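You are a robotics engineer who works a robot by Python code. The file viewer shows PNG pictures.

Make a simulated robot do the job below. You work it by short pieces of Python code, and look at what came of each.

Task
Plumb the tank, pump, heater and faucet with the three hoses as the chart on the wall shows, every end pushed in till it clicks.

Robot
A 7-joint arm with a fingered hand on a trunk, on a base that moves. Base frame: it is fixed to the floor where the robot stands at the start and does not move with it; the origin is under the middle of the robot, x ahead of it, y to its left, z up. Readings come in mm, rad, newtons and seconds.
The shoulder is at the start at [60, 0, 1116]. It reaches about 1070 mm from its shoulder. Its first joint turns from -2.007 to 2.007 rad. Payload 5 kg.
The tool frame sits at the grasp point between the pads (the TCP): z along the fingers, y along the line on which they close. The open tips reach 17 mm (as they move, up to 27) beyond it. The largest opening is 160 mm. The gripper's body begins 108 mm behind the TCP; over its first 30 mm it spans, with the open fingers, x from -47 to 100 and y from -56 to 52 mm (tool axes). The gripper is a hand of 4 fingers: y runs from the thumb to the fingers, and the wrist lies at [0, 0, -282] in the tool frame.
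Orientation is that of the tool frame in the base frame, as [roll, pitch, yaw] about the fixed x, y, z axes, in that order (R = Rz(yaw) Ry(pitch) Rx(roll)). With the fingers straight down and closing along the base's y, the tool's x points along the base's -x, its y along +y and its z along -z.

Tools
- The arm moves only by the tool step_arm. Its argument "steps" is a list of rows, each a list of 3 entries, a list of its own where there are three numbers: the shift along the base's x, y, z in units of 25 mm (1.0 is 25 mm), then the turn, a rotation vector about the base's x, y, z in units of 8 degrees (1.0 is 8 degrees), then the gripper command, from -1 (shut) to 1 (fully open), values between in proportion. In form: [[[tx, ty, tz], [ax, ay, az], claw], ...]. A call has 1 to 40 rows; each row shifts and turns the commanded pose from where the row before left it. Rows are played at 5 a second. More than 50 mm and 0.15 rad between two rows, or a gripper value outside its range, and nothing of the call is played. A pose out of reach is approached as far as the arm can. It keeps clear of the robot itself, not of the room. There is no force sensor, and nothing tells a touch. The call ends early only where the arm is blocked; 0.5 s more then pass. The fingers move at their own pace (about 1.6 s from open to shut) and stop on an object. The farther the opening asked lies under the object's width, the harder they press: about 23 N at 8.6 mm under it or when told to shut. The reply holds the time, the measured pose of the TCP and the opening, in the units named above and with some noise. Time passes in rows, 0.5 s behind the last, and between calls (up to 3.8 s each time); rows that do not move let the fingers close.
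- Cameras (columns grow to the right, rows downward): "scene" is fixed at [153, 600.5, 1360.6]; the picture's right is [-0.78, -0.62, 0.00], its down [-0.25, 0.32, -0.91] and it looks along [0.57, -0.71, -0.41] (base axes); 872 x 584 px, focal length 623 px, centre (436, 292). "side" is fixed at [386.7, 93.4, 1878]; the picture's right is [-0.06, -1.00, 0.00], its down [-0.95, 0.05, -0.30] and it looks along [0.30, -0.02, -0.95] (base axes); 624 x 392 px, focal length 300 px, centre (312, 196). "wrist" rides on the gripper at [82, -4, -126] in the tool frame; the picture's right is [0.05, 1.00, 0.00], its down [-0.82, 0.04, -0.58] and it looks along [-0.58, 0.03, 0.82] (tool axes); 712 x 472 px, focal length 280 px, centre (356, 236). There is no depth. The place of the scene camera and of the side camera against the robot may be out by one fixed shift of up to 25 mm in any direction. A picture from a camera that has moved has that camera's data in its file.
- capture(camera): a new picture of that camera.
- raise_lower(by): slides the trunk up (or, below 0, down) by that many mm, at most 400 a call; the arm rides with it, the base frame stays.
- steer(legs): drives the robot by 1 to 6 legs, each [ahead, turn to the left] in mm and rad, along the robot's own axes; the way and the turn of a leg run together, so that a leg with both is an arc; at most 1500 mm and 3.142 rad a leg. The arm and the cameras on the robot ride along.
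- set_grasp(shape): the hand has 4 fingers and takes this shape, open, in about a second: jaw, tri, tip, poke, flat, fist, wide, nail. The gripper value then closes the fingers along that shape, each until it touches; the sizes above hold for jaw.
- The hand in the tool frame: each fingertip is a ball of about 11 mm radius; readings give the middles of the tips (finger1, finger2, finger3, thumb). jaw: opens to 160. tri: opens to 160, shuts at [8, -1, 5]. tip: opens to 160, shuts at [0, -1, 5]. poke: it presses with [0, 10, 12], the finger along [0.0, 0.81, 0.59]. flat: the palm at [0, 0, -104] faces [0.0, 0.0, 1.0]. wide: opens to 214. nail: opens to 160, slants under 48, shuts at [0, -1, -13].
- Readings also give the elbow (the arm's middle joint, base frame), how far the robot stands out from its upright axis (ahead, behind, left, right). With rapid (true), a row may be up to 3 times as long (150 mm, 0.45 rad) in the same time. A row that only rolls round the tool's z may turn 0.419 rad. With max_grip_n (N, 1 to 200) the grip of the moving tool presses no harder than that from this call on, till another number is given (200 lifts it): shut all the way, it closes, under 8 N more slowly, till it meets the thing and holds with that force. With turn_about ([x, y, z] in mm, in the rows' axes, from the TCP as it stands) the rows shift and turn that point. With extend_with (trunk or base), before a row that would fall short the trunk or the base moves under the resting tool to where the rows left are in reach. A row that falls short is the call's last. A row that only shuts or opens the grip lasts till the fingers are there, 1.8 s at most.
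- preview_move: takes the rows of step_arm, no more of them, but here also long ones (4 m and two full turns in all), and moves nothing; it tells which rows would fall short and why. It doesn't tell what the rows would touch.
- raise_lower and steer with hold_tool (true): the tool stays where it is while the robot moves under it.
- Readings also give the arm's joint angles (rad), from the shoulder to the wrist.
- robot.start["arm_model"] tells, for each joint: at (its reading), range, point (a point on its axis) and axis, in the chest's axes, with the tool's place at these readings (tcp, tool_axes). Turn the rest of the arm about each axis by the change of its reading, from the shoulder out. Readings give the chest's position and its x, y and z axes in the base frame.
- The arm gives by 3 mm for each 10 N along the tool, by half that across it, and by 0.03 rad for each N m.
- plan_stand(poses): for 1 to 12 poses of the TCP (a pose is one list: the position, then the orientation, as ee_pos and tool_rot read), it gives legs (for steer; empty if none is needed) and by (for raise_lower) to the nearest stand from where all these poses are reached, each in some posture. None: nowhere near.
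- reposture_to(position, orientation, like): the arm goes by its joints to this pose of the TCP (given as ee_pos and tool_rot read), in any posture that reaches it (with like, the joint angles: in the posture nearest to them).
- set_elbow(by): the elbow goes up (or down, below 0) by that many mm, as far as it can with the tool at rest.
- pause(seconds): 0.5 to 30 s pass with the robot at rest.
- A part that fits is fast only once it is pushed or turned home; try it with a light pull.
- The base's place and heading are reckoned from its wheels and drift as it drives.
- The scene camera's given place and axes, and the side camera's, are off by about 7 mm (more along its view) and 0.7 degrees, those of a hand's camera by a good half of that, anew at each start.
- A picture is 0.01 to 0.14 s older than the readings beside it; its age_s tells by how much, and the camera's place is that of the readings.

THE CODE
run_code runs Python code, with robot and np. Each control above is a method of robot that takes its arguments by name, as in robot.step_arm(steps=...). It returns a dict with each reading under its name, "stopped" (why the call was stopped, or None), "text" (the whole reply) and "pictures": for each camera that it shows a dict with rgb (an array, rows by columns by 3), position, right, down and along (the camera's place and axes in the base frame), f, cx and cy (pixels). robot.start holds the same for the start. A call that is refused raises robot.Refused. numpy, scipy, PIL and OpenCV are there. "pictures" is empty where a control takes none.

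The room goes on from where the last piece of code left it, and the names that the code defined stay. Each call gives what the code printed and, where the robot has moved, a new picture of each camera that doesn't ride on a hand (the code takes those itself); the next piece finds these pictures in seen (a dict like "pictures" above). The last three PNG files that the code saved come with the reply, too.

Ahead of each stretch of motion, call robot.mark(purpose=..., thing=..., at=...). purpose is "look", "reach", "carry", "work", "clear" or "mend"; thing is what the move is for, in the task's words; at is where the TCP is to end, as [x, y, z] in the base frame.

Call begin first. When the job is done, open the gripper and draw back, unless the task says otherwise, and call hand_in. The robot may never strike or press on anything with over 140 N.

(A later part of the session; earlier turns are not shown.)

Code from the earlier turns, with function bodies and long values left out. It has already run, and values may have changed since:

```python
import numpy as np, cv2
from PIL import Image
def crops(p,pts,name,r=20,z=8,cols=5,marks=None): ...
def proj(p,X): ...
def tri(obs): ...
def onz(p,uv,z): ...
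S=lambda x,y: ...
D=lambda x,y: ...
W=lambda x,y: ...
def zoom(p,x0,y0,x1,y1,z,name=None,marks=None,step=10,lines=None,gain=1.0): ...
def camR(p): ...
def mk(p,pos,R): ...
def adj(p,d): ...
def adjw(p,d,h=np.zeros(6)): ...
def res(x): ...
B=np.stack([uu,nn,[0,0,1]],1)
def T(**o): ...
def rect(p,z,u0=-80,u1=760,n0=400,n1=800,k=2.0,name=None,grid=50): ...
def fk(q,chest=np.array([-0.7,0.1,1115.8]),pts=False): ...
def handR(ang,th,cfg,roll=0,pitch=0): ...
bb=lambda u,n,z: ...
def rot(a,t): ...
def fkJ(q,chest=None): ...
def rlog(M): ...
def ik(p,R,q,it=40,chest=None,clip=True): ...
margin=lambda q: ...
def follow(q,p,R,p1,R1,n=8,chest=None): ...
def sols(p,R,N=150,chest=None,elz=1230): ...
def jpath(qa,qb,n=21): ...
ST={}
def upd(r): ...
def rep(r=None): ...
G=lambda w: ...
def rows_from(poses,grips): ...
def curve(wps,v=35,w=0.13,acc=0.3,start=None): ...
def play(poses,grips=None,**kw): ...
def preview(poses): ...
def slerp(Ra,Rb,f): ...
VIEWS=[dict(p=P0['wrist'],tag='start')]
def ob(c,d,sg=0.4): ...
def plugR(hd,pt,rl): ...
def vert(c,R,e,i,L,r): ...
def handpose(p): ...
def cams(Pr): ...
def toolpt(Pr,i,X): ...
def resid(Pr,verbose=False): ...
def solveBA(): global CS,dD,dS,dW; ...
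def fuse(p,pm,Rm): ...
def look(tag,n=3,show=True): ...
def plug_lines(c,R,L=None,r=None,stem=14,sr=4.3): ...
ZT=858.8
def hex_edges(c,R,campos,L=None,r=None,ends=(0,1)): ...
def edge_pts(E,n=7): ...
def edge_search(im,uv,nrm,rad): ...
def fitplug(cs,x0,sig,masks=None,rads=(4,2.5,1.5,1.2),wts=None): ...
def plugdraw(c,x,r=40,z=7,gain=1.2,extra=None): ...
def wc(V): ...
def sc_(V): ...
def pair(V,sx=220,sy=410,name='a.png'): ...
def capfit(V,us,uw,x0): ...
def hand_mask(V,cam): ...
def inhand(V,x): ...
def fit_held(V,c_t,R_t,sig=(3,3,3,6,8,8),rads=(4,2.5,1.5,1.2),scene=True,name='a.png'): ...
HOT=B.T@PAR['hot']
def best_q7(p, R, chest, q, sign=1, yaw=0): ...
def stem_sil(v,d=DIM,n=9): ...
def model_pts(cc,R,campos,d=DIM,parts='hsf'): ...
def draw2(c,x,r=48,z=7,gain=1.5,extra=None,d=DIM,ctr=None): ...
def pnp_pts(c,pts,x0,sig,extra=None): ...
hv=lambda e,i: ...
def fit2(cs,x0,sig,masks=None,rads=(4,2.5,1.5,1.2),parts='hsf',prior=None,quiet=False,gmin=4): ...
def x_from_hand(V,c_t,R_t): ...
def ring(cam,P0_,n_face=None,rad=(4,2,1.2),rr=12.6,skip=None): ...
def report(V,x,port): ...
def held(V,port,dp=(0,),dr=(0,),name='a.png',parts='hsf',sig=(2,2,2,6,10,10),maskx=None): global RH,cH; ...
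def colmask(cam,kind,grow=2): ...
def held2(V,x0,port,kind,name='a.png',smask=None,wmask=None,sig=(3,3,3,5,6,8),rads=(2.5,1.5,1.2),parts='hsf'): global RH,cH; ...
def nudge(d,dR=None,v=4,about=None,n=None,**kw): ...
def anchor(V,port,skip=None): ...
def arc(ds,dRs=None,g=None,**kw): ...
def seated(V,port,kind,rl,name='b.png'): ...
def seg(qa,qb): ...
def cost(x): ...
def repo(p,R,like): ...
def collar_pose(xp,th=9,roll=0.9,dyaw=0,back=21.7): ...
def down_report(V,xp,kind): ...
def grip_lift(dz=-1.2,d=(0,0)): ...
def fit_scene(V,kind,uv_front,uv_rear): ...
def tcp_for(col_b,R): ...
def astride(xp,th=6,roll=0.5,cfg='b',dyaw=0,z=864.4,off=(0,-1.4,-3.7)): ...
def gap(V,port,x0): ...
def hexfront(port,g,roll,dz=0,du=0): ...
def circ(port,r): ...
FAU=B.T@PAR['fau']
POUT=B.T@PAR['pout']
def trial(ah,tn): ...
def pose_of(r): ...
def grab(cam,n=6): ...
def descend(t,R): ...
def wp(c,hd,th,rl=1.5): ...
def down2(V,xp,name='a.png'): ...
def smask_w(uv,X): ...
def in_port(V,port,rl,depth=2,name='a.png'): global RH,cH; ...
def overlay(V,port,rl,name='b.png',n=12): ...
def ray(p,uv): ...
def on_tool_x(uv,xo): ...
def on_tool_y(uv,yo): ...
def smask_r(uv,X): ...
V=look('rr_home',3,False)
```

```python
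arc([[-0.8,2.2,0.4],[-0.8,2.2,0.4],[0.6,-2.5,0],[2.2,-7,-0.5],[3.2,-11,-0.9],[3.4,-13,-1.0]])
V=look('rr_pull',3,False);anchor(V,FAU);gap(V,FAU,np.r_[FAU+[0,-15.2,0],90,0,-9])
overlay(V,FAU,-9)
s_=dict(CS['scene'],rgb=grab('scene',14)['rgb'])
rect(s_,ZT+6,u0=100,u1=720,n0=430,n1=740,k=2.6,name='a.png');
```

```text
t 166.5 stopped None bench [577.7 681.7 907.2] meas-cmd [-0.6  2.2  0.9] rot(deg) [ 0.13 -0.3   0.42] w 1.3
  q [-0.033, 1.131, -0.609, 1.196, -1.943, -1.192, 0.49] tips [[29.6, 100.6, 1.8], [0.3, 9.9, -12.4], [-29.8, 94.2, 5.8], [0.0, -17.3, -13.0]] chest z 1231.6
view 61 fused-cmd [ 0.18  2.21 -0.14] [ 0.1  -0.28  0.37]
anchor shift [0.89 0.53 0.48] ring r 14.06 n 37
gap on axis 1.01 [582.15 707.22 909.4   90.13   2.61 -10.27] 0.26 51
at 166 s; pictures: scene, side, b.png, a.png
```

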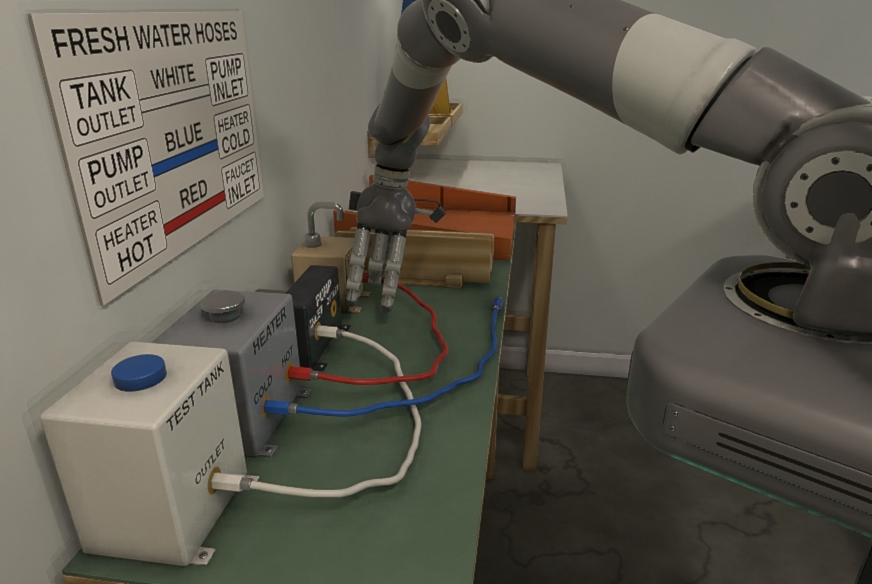

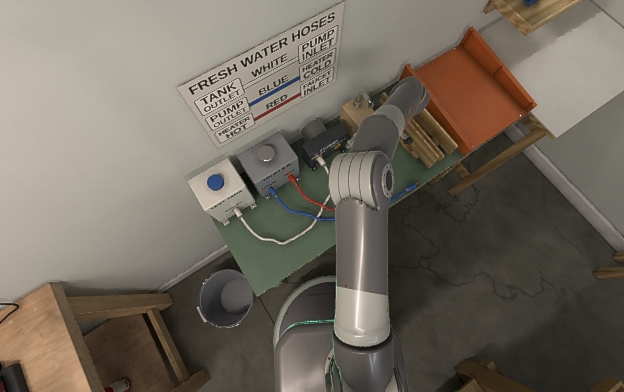

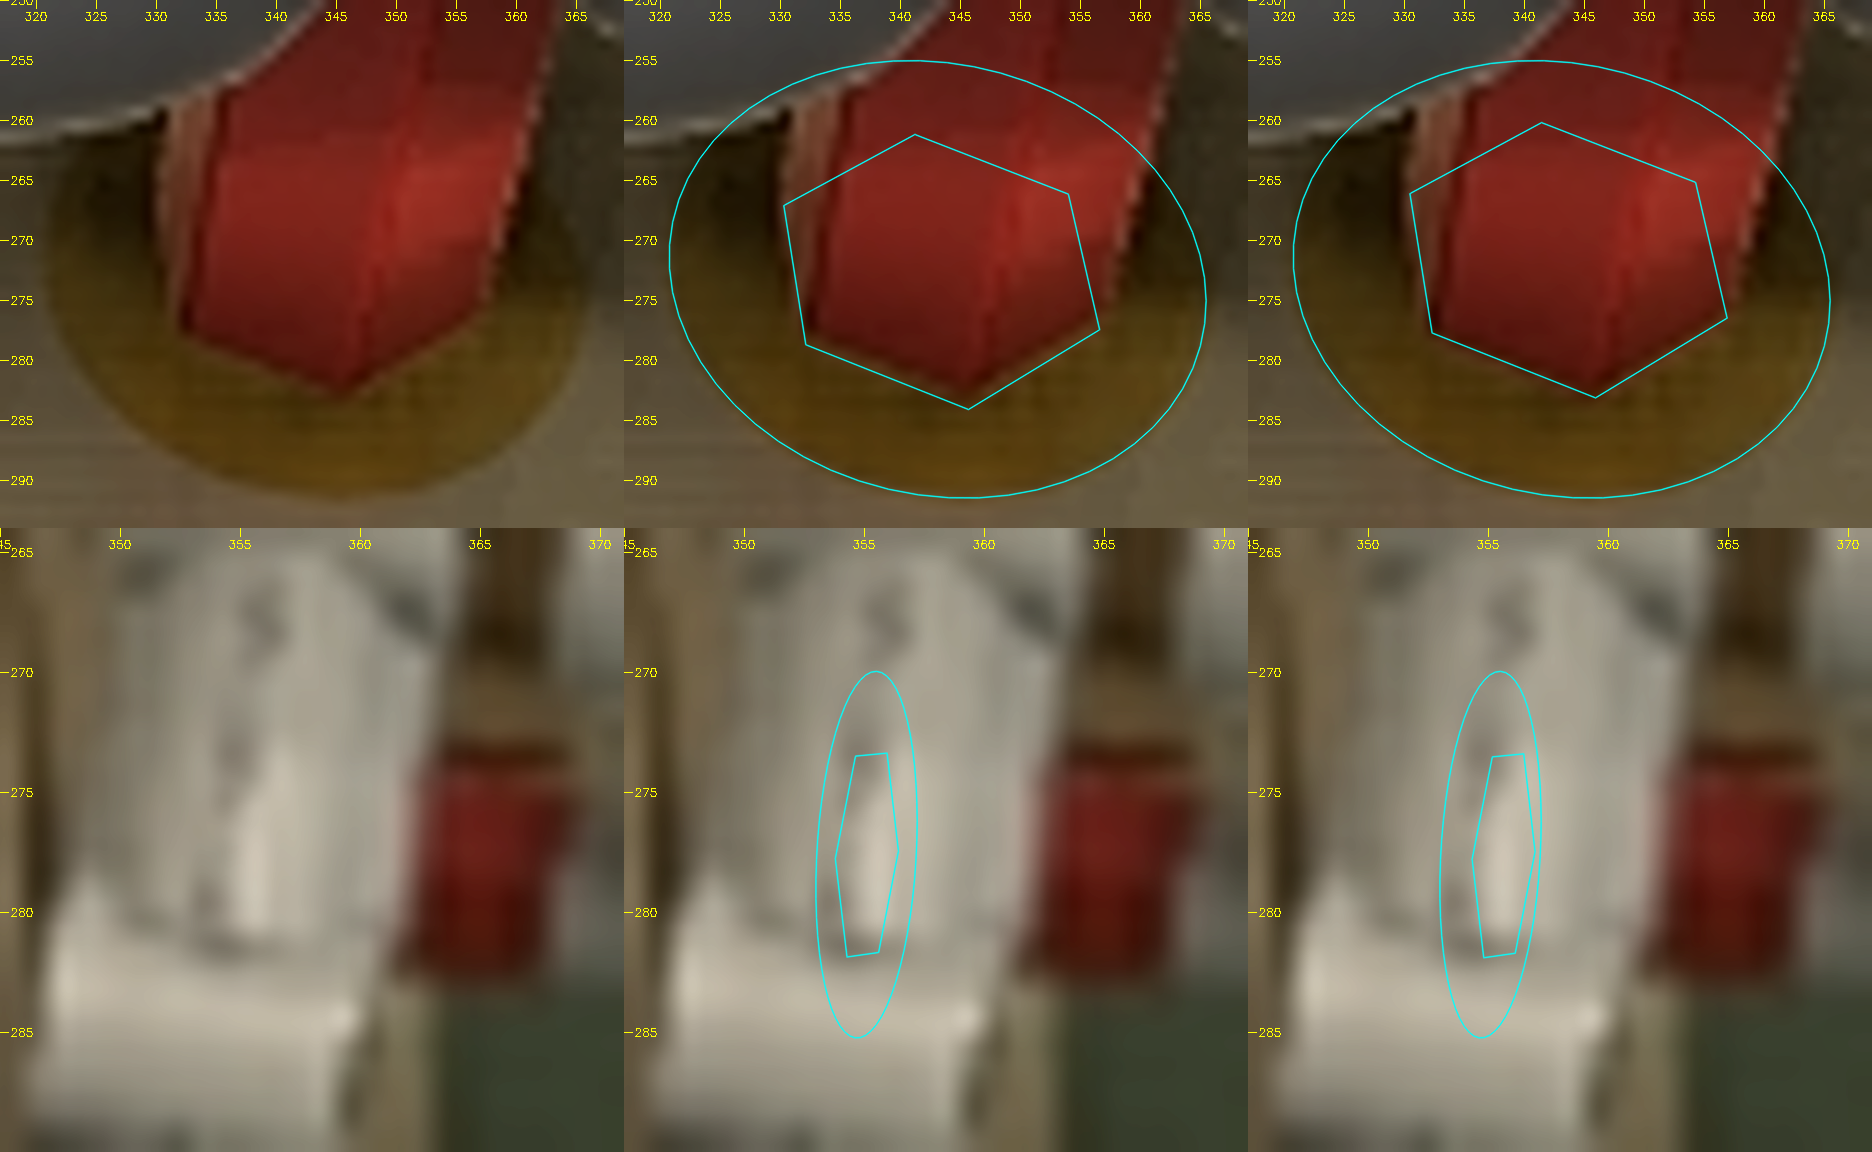

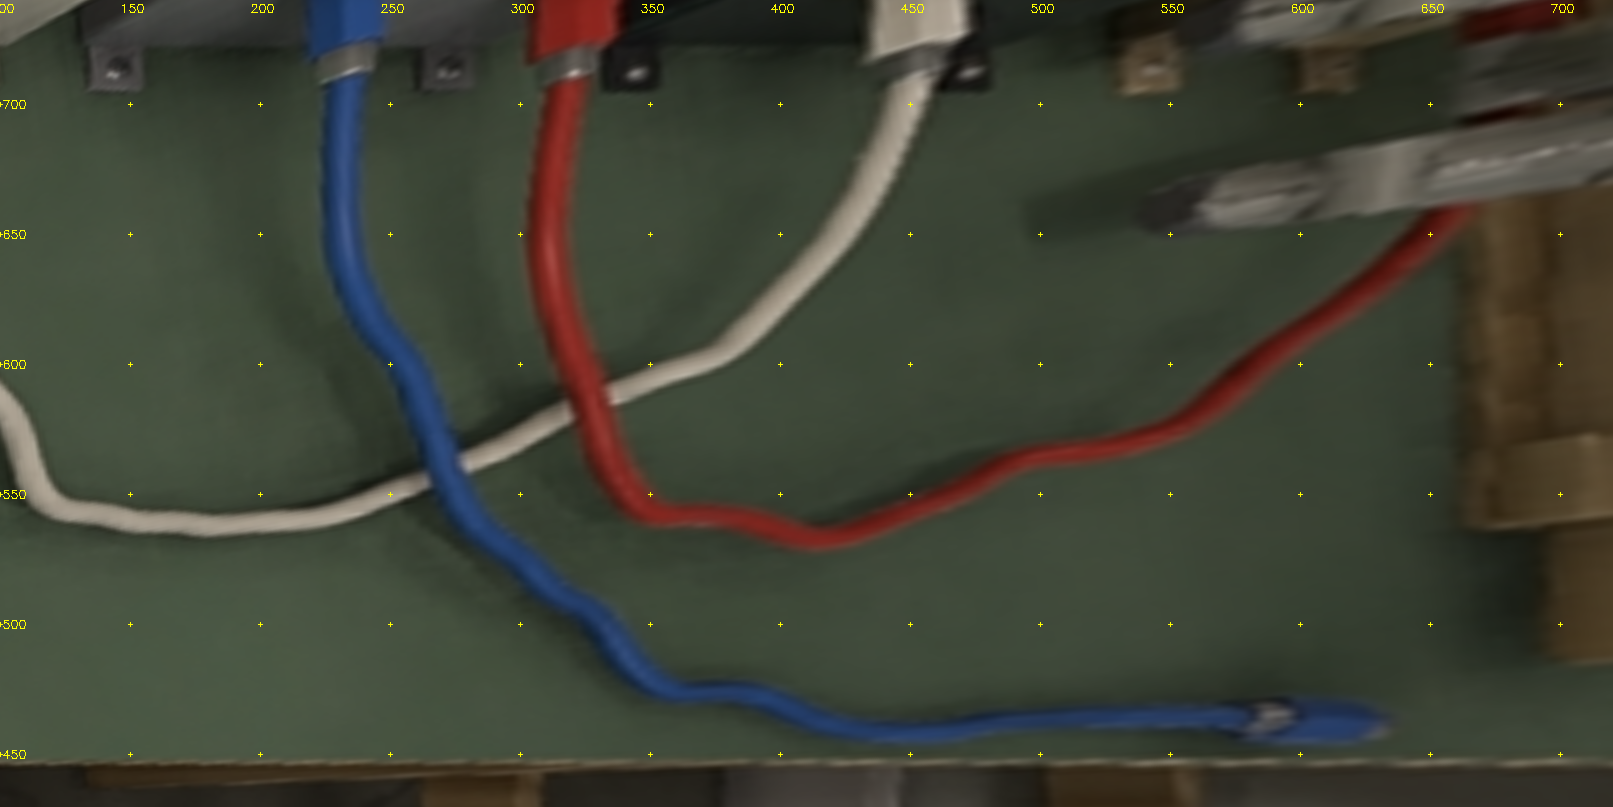

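```python
xb=fit2([s_],np.r_[593,461.8,ZT+8.8,-4,0,0],[1.5,1,0.3,2,0.5,5],masks=[colmask(s_,'b')],rads=(1.5,1.2))[0]
xb=np.r_[593.2,461.6,ZT+8.8,-3.3,0,0]
tB,RB=astride(xb,dyaw=-11.5,roll=-0.3,z=865.2,off=(-0.3,-3.0,-3.7));print(B.T@tB)
p0,R0=ST['p'].copy(),ST['R'].copy();up=-R0[:,2]
pA=p0+B@[0,1.0,0]
rel=[(pA,R0)]*2+[(pA+7*up,R0),(pA+22*up+B@[0,-4,0],R0)]
ps=curve([(bb(574,615,952),handR(72,8,'b',2)),(bb(570,510,940),handR(14,6,'b',1)),(tB+B@[0,5,42],handR(-12,6,'b',0)),(tB+[0,0,22],RB)],v=30,w=0.145,acc=0.35,start=rel[-1])+descend(tB,RB)
preview(rel+ps)
for p,R in ps: print((B.T@p).round(0),'rear spare',(B.T@(p+R@[30,124,-15])).round(0),'front spare',(B.T@(p+R@[-30,124,-15])).round(0),'thumb',(B.T@(p+R@[0,-67,-56])).round(0))
```

```text
plug [591.88 461.89 867.51  -5.58  -0.08  -1.47] sd [0.85 0.19 0.28 0.79 0.48 1.95] rms 0.67 90
[572.582 465.697 865.2  ]
every row is in reach
fingertips at the last pose, as now bent (base frame): [[778.0, -210.0, 860.0], [697.0, -261.0, 878.0], [788.0, -269.0, 863.0], [671.0, -268.0, 879.0]]
[579. 666. 932.] rear spare [458. 625. 948.] front spare [455. 684. 958.] thumb [649. 661. 983.]
[577. 652. 939.] rear spare [453. 623. 955.] front spare [455. 682. 965.] thumb [647. 641. 991.]
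[575. 633. 948.] rear spare [448. 622. 964.] front spare [459. 681. 973.] thumb [ 642.  613. 1001.]
[574. 615. 952.] rear spare [447. 623. 967.] front spare [465. 679. 975.] thumb [ 637.  587. 1005.]
[573. 599. 952.] rear spare [448. 624. 967.] front spare [474. 678. 975.] thumb [ 632.  562. 1005.]
[572. 583. 951.] rear spare [452. 626. 966.] front spare [486. 675. 974.] thumb [ 625.  539. 1004.]
[572. 568. 950.] rear spare [459. 628. 965.] front spare [499. 672. 972.] thumb [ 618.  517. 1003.]
[571. 553. 948.] rear spare [468. 628. 963.] front spare [514. 666. 970.] thumb [ 610.  496. 1002.]
[570. 539. 946.] rear spare [479. 628. 961.] front spare [530. 659. 967.] thumb [ 601.  477. 1000.]
[570. 525. 943.] rear spare [492. 627. 958.] front spare [547. 650. 964.] thumb [592. 460. 998.]
[570. 512. 940.] rear spare [507. 623. 954.] front spare [565. 639. 961.] thumb [582. 445. 995.]
[570. 498. 936.] rear spare [524. 617. 949.] front spare [583. 625. 955.] thumb [573. 430. 990.]
[572. 485. 926.] rear spare [543. 610. 939.] front spare [602. 608. 945.] thumb [564. 418. 981.]
[573. 474. 913.] rear spare [561. 601. 925.] front spare [620. 592. 931.] thumb [556. 409. 968.]
[573. 468. 897.] rear spare [571. 596. 909.] front spare [629. 582. 915.] thumb [551. 404. 953.]
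[573. 466. 887.] rear spare [574. 594. 898.] front spare [632. 578. 905.] thumb [550. 403. 943.]
[573. 466. 877.] rear spare [574. 594. 888.] front spare [632. 578. 895.] thumb [550. 403. 933.]
[573. 466. 870.] rear spare [574. 594. 881.] front spare [632. 578. 888.] thumb [550. 403. 926.]
[573. 466. 866.] rear spare [574. 594. 877.] front spare [632. 578. 884.] thumb [550. 403. 922.]
[573. 466. 865.] rear spare [574. 594. 876.] front spare [632. 578. 883.] thumb [550. 403. 921.]
at 166 s; pictures: scene, side
```

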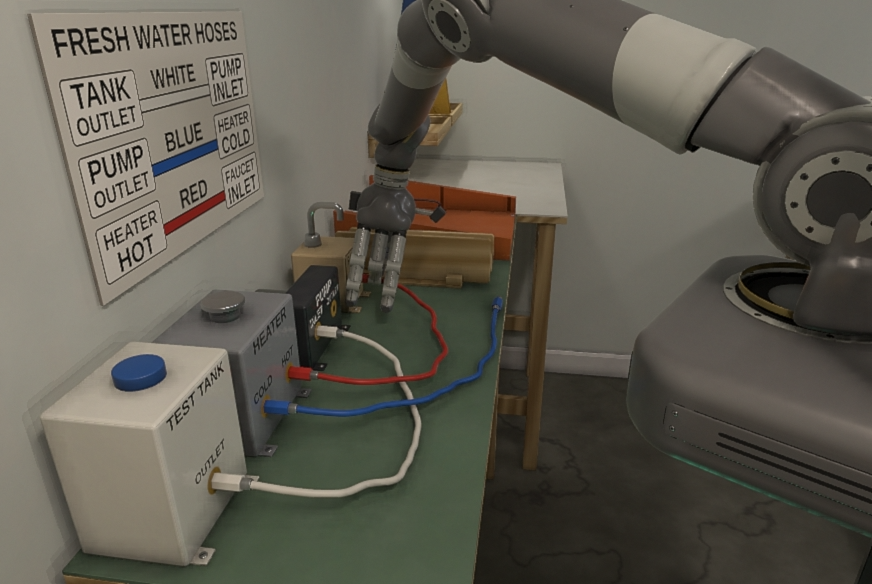

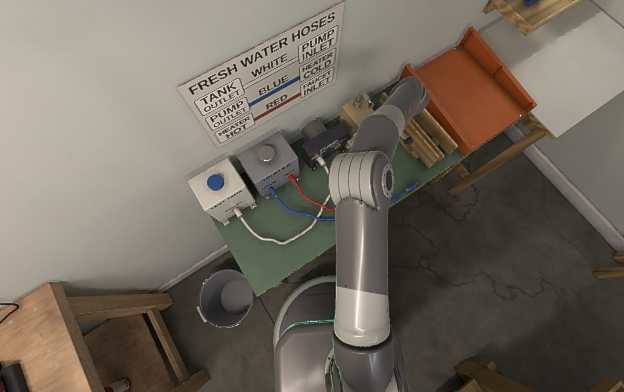

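```python
xb=np.r_[592.6,461.0,ZT+8.8,-2.8,0,0]
tB,RB=astride(xb,dyaw=-12,roll=-0.3,z=865.2,off=(-0.5,-3.0,-3.7))
ps=curve([(bb(574,615,952),handR(72,8,'b',2)),(bb(570,510,940),handR(14,6,'b',1)),(tB+B@[0,5,42],handR(-12,6,'b',0)),(tB+[0,0,22],RB)],v=30,w=0.145,acc=0.35,start=rel[-1])+descend(tB,RB)
robot.mark(purpose='clear',thing='red hose end in faucet INLET',at=list(np.round(rel[-1][0],1)))
play(rel,G(25),max_grip_n=200)
robot.mark(purpose='reach',thing='blue hose, right end',at=list(np.round(tB,1)))
play(ps,G(25))
V=look('BRdown',3,False)
xb2,cH,RH=down2(V,xb)
zoom(V['p'],0,0,712,472,2,'w.png',step=50);
```

```text
t 167.7 stopped None bench [580.6 670.6 928.7] meas-cmd [ 0.7 -2.1  0.7] rot(deg) [ 0.05 -0.54  0.27] w 22.7
  q [-0.037, 1.087, -0.621, 1.227, -1.95, -1.213, 0.487] tips [[29.9, 117.9, -9.1], [0.8, 23.2, -10.8], [-29.8, 118.8, -10.0], [-0.1, -25.6, -14.0]] chest z 1231.6
t 172.0 stopped None bench [572.  463.6 866.1] meas-cmd [ 0.2 -1.3  0.9] rot(deg) [-0.11  0.31  0.02] w 24.8
  q [-0.216, 1.1, -0.892, 1.778, -1.798, -0.906, 1.899] tips [[29.9, 121.4, -11.2], [0.8, 23.2, -10.8], [-30.3, 123.7, -14.8], [0.3, -25.8, -14.2]] chest z 1230.5
view 62 fused-cmd [ 0.25 -1.48 -0.52] [-0.06  0.37  0.02]
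plug [592.43 460.64 867.61  -3.15   0.92   2.11] sd [0.13 0.05 0.05 0.22 0.26 0.53] rms 0.77 102
in hand: centre [-20.6   2.4  -0.9] tilt 4.6 side 11.6
collar in hand [ 0.4 -1.9 -2.6]
tips [array([573.2, 588.8,  13.1]), array([576.2, 486.5,  16.4]), array([631.4, 575.9,  22.6]), array([563.8, 439.1,  20.2])]
at 172 s; pictures: scene, side, a.png, w.png
```

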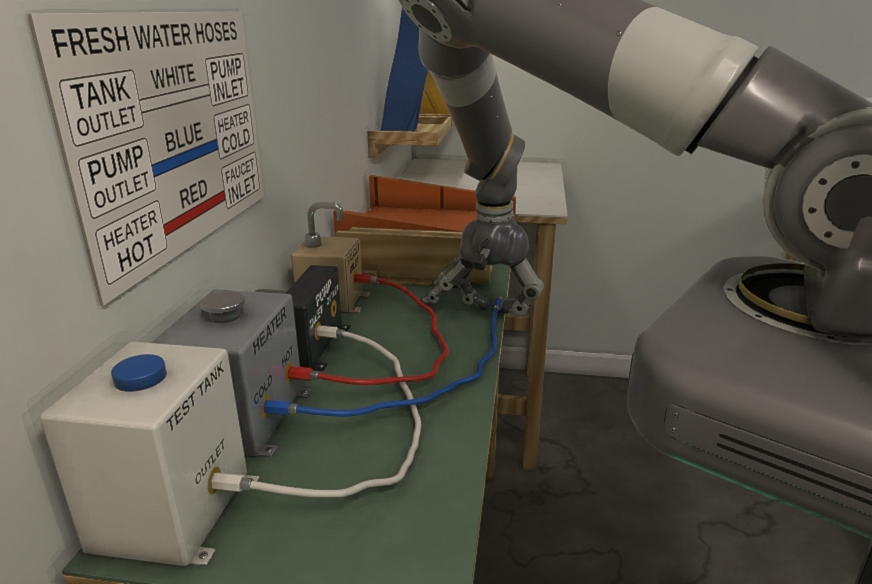

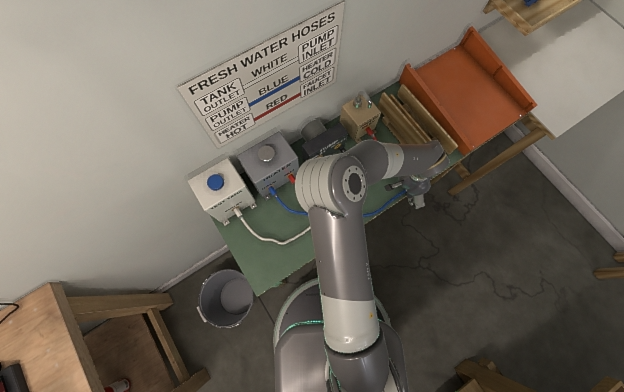

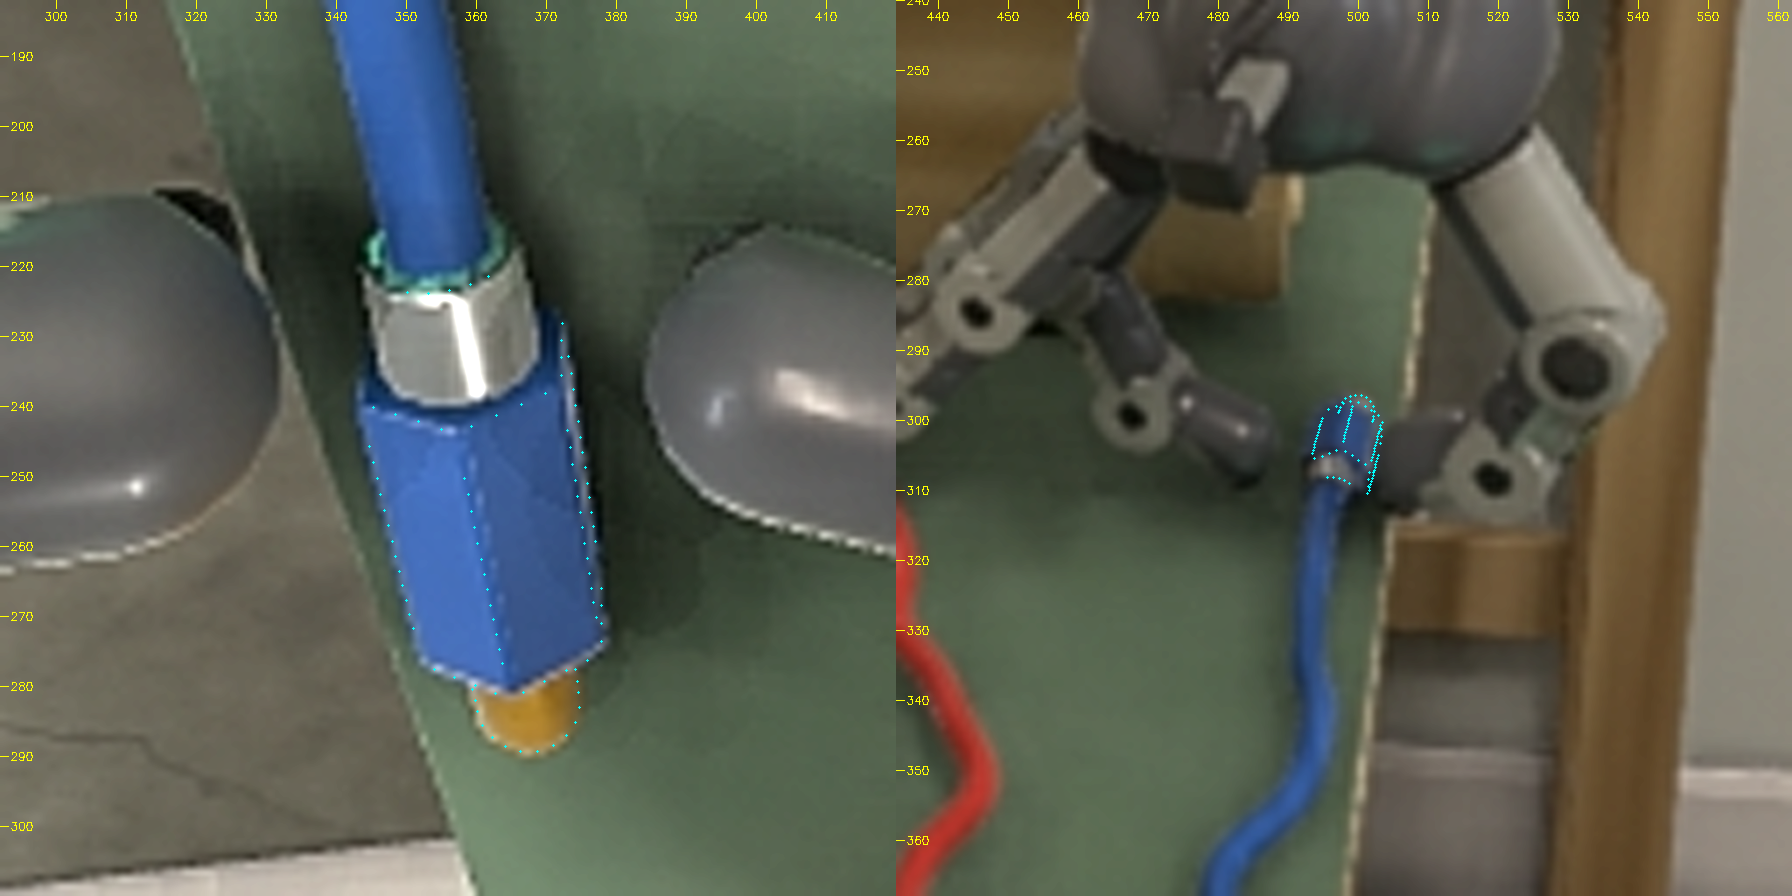

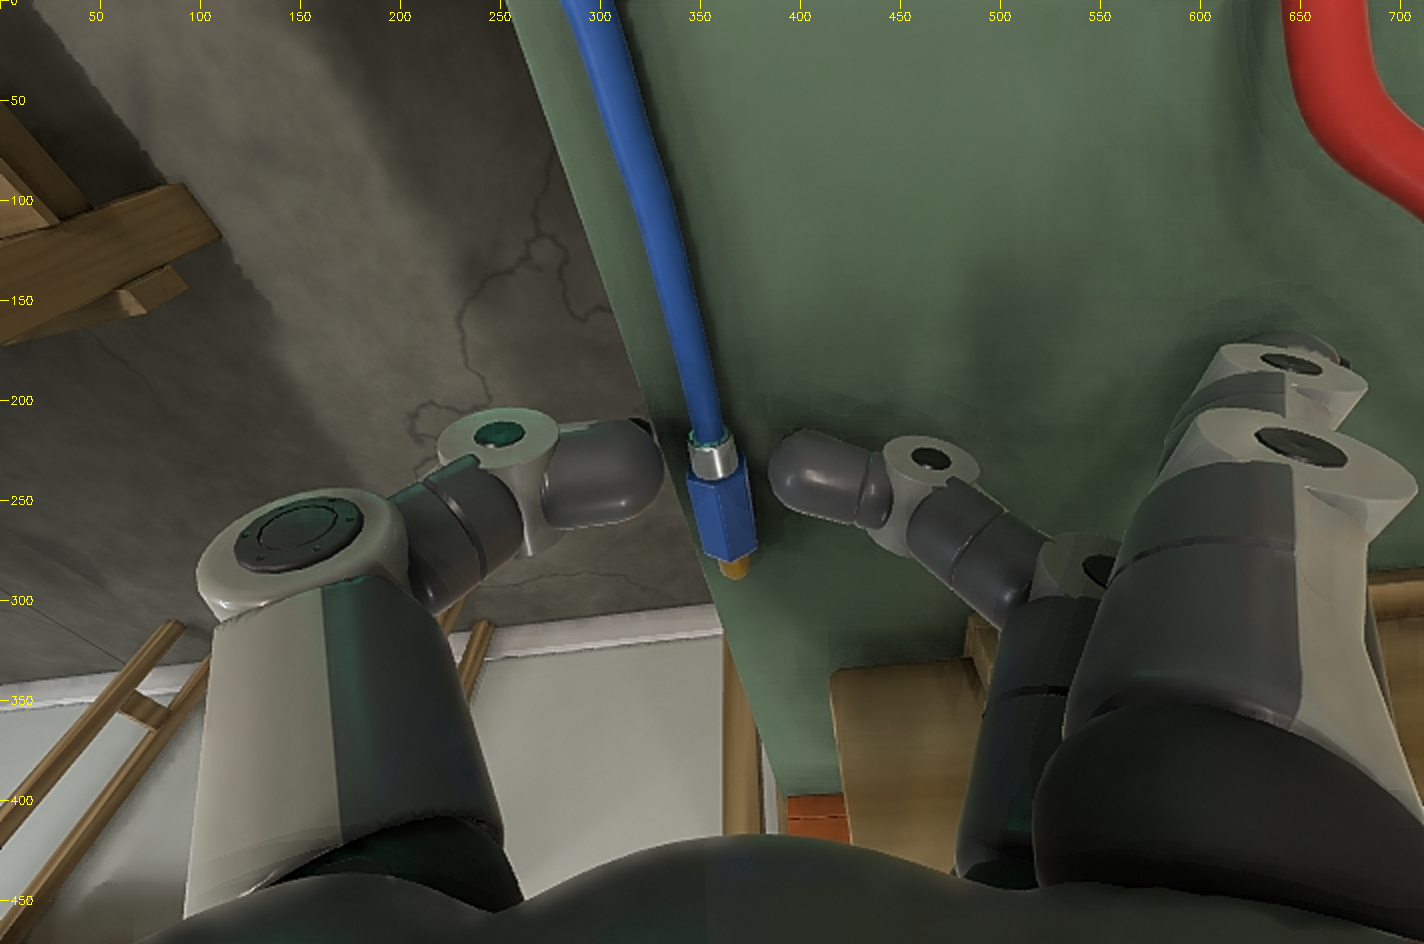

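```python
R_=handR(-14.8,6,'b',1.2)
pm_=ST['p']+ST['R']@[0.5,2.4,0];p1=pm_+[0,0,-1.6]
play([(pm_+[0,0,-0.4],R_),(p1,R_),(p1,R_),(p1,R_)],[ST['g'],ST['g'],-1,-1],max_grip_n=8)
COL=np.array([-0.5,-2.5,-4.0])
end=wp([POUT[0]-2.0,657,898.0],96,9,24)
if ST['w']>2.5:
    robot.mark(purpose='carry',thing='blue hose end to pump OUTLET',at=list(np.round(end[0],1)))
    play([(p1+[0,0,8],R_),(p1+B@[0,2,16],R_),(p1+B@[-1,6,24],R_)],-1)
V=look('br_lift',3,False)
Image.fromarray(np.vstack([zoom(V['p'],230,150,480,300,5,gain=1.2),zoom(V['scene'],310,230,560,370,5,gain=1.3)])).save('a.png')
```

```text
t 174.4 stopped None bench [574.  466.5 864.1] meas-cmd [ 2.1 -0.9  0.6] rot(deg) [ 0.26 -0.03  0.05] w 7.8
  q [-0.206, 1.086, -0.878, 1.794, -1.766, -0.878, 1.852] tips [[30.1, 111.8, -3.8], [-0.1, 12.8, -12.2], [-30.3, 108.3, -1.5], [-0.2, -17.7, -13.5]] chest z 1230.5
t 175.5 stopped None bench [571.6 473.5 887.2] meas-cmd [ 0.6  0.1 -0.3] rot(deg) [-0.09  0.    0.13] w 6.7
  q [-0.237, 1.052, -0.913, 1.798, -1.803, -0.915, 1.906] tips [[30.3, 97.1, 3.5], [0.0, 12.4, -12.2], [-29.7, 94.8, 5.4], [-0.2, -17.7, -13.5]] chest z 1230.4
view 63 fused-cmd [ 0.12 -1.06 -0.21] [-0.04  0.    0.1 ]
at 176 s; pictures: scene, side, a.png
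```

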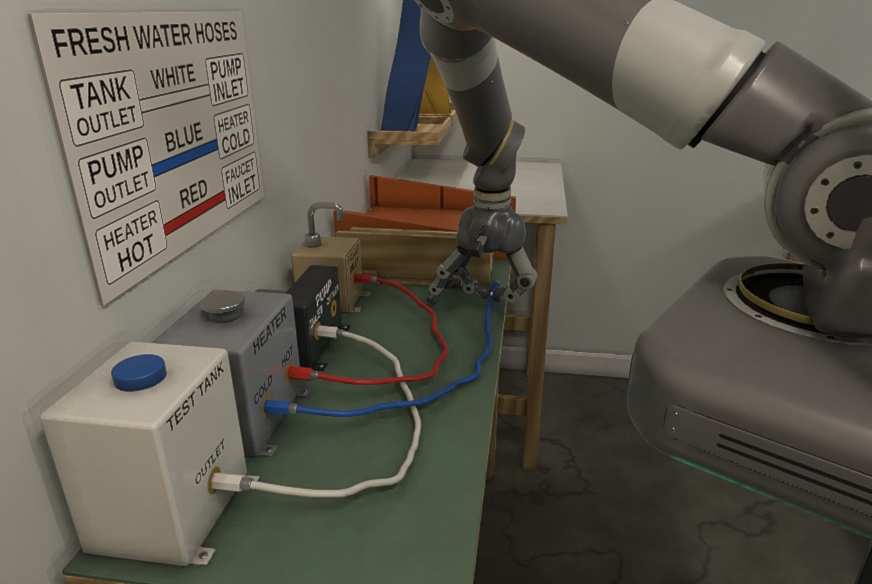

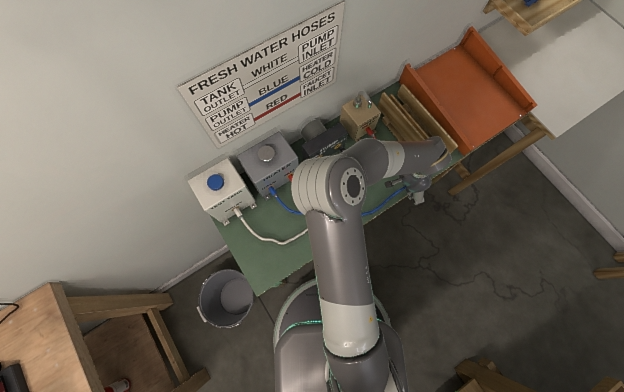

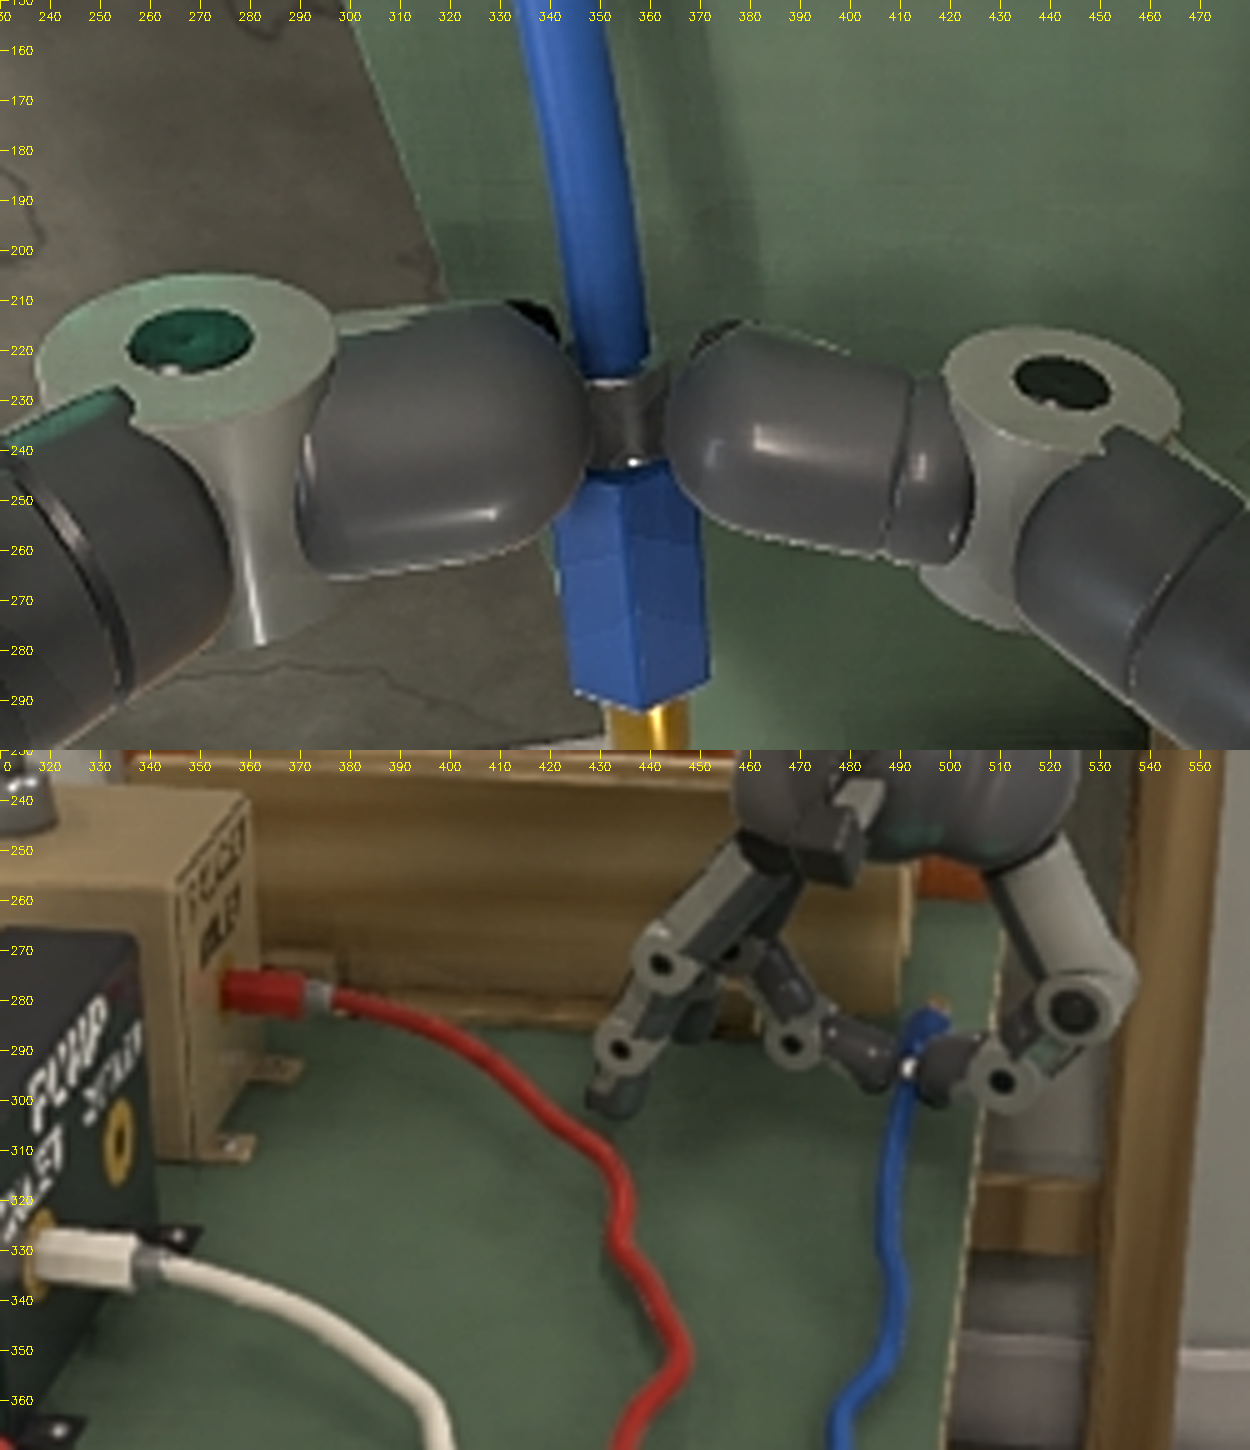

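```python
ps=curve([wp([568,492,922],-4,17,3),wp([552,540,942],18,22,6),wp([515,600,940],48,21,14),wp([470,642,920],80,14,22),end],v=16,w=0.11,acc=0.3);print(len(ps));preview(ps)
for p,R in ps[::2]: print((B.T@p).round(0),'rear spare',(B.T@(p+R@[30,97,4])).round(0),'front spare',(B.T@(p+R@[-30,97,4])).round(0),'thumb',(B.T@(p+R@[0,-42,-20])).round(0))
play(ps,-1)
V=look('br_pre',3,True)
pair(V,260,240)
```

```text
23
every row is in reach
fingertips at the last pose, as now bent (base frame): [[713.0, -3.0, 928.0], [785.0, -56.0, 911.0], [764.0, 29.0, 934.0], [801.0, -79.0, 901.0]]
[571. 475. 892.] rear spare [565. 577. 887.] front spare [623. 562. 894.] thumb [558. 435. 910.]
[570. 487. 911.] rear spare [554. 587. 904.] front spare [612. 579. 919.] thumb [560. 445. 928.]
[565. 509. 927.] rear spare [533. 605. 921.] front spare [590. 607. 940.] thumb [561. 466. 943.]
[555. 536. 938.] rear spare [505. 624. 933.] front spare [560. 636. 954.] thumb [559. 492. 952.]
[543. 561. 938.] rear spare [476. 637. 937.] front spare [527. 659. 959.] thumb [556. 518. 951.]
[527. 585. 938.] rear spare [446. 646. 942.] front spare [493. 677. 963.] thumb [549. 545. 948.]
[511. 605. 937.] rear spare [420. 648. 947.] front spare [461. 688. 967.] thumb [541. 570. 944.]
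[495. 621. 933.] rear spare [398. 645. 948.] front spare [431. 692. 965.] thumb [532. 592. 939.]
[479. 634. 925.] rear spare [380. 639. 946.] front spare [404. 692. 961.] thumb [521. 613. 929.]
[464. 645. 916.] rear spare [367. 631. 942.] front spare [381. 687. 955.] thumb [509. 633. 918.]
[452. 653. 903.] rear spare [359. 622. 932.] front spare [362. 681. 942.] thumb [498. 651. 904.]
[446. 657. 895.] rear spare [357. 618. 927.] front spare [355. 678. 935.] thumb [492. 658. 896.]
t 180.6 stopped None bench [446.3 656.6 895.4] meas-cmd [ 0.4 -0.1  0.1] rot(deg) [-0.48 -0.07 -0.13] w 3.9
  q [-0.044, 1.093, -0.515, 1.333, -1.822, -1.473, 0.63] tips [[30.0, 94.8, 5.1], [-0.2, 10.9, -12.0], [-29.7, 94.8, 5.4], [0.6, -17.0, -13.8]] chest z 1230.5
view 64 fused-cmd [ 0.27 -0.21 -0.16] [-0.42  0.04 -0.15]
at 181 s; pictures: scene, side, w.png, a.png
```

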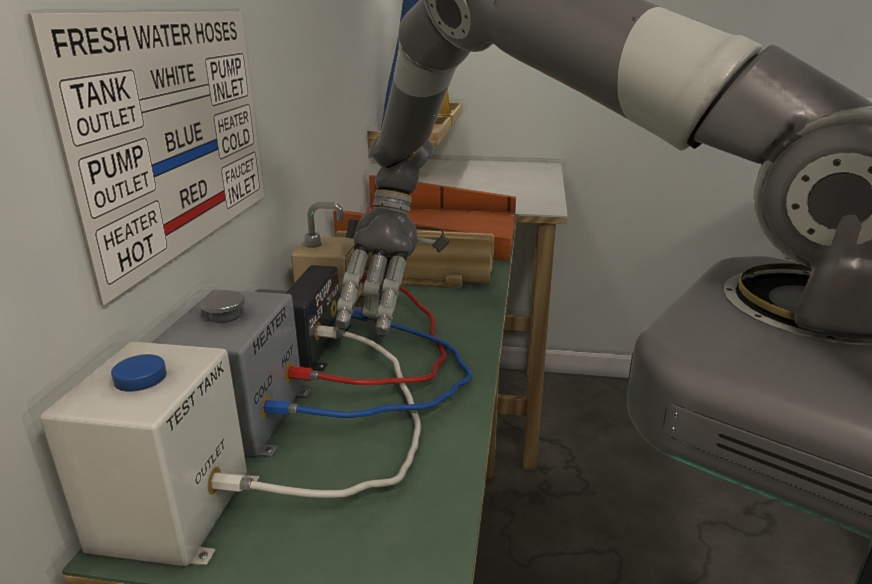

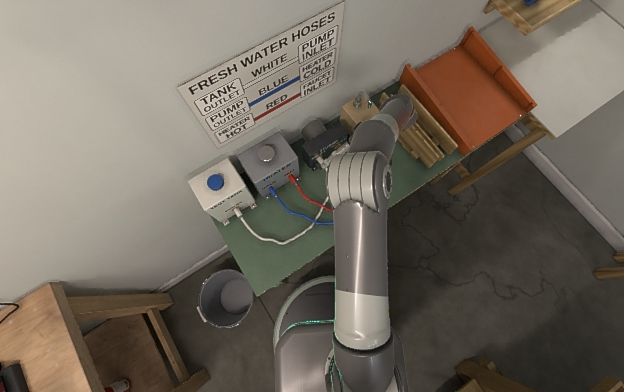

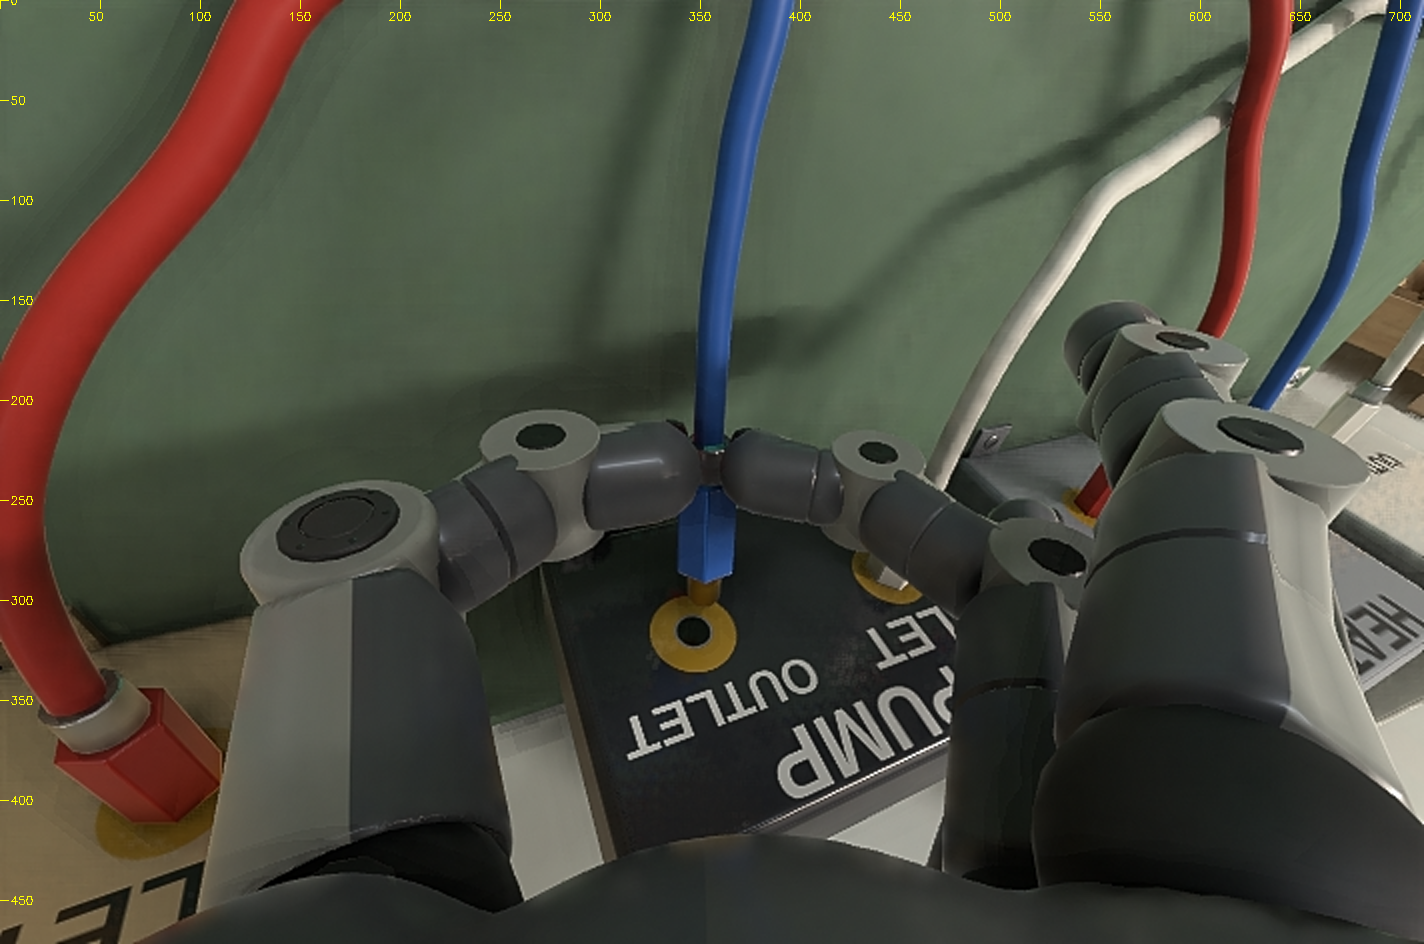

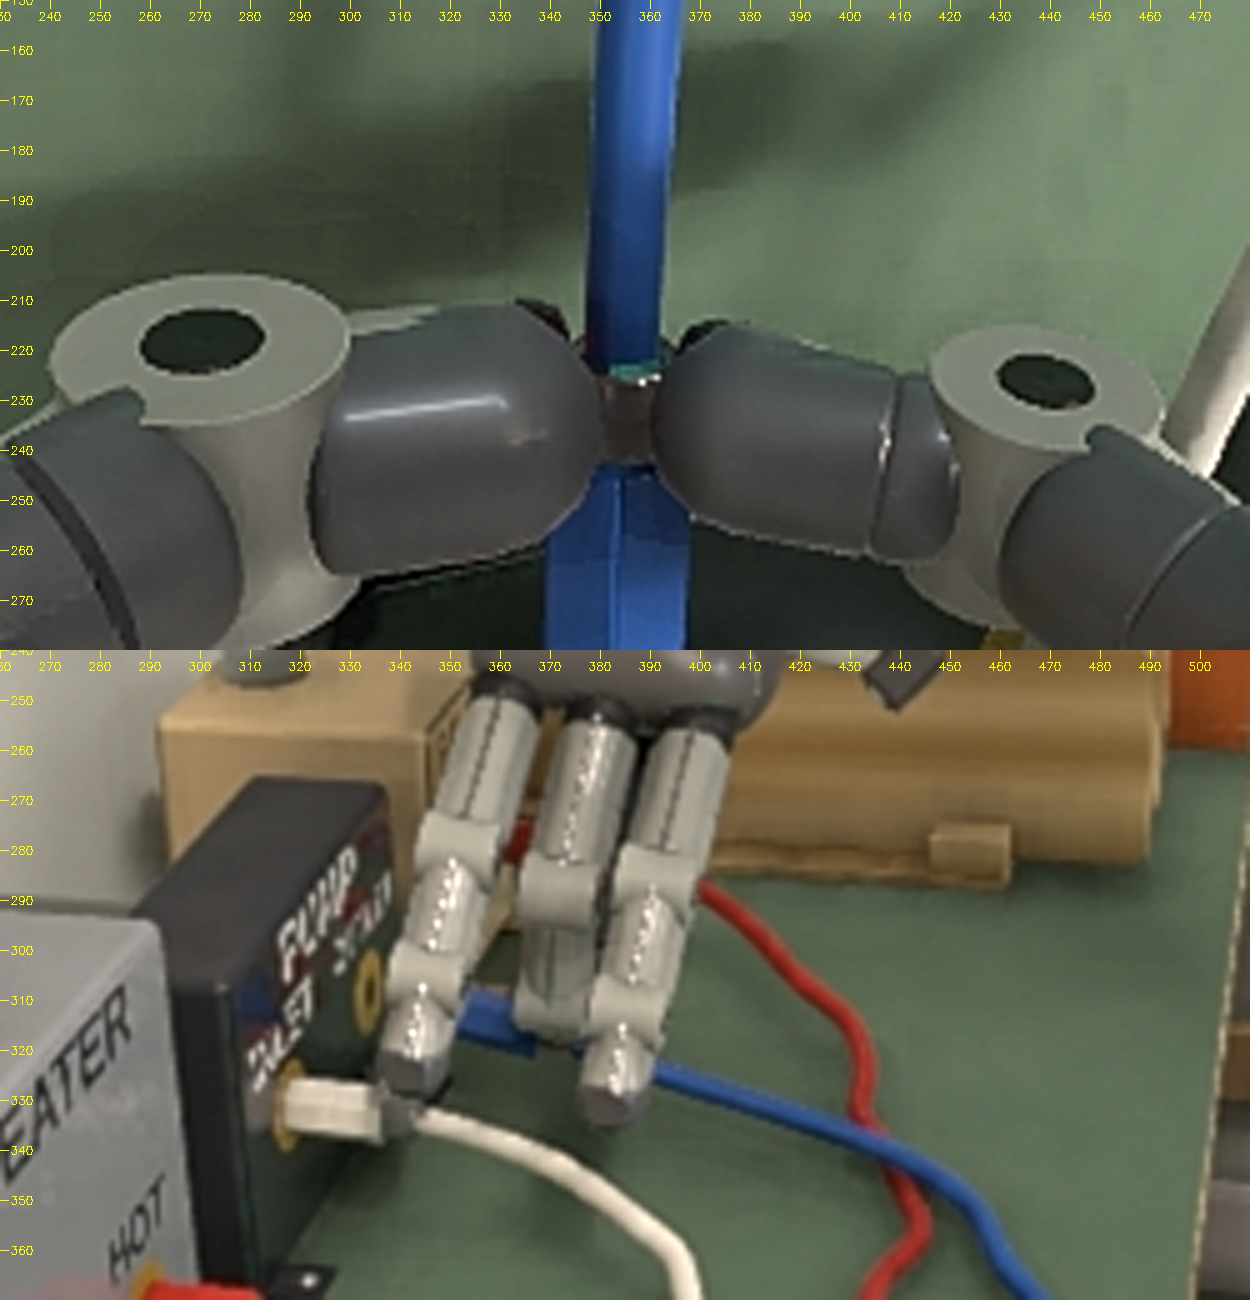

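```python
anchor(V,POUT)
cH=np.array([-22.3,-2.3,-3.8]);RH=np.diag([-1.,1,-1])
x,P,tip,sph,col=held(V,POUT,dp=(2,5,8),dr=(0,),name='b.png')
def smask_b(uv,X): return (uv[:,0]>354)&(uv[:,0]<362)
x,P,tip,sph,col=held2(V,x+[-0.4,1.0,-0.7,0,0,0],POUT,'b',smask=smask_b)
```

```text
anchor shift [0.8  0.3  0.17] ring r 14.02 n 40
plug [450.61 677.76 903.53  89.43  13.87  29.44] fit 0.34 78
in hand: centre [-21.7  -1.9  -6.7] tilt -6.6 side 0.1
collar in hand [-0.4 -1.9 -4.2]
port seen [451.8  722.89 909.85] r 13.99 n40 | tip-port [ -0.9  -16.76   0.69] nose centre-port [ -0.94 -20.64  -0.27] collar-port [ -1.39 -66.   -11.47]
plug [450.16 679.08 902.49  88.88  14.43  27.42] sd [0.17 0.22 0.14 0.45 0.48 1.23] rms 0.62 96
in hand: centre [-22.9  -2.   -5.4] tilt -7.4 side -0.2
collar in hand [-1.6 -1.9 -2.6]
port seen [451.8  722.89 909.85] r 13.99 n40 | tip-port [ -1.09 -15.51  -0.07] nose centre-port [ -1.16 -19.38  -1.07] collar-port [ -2.04 -64.62 -12.72]
at 181 s; pictures: b.png, a.png
```

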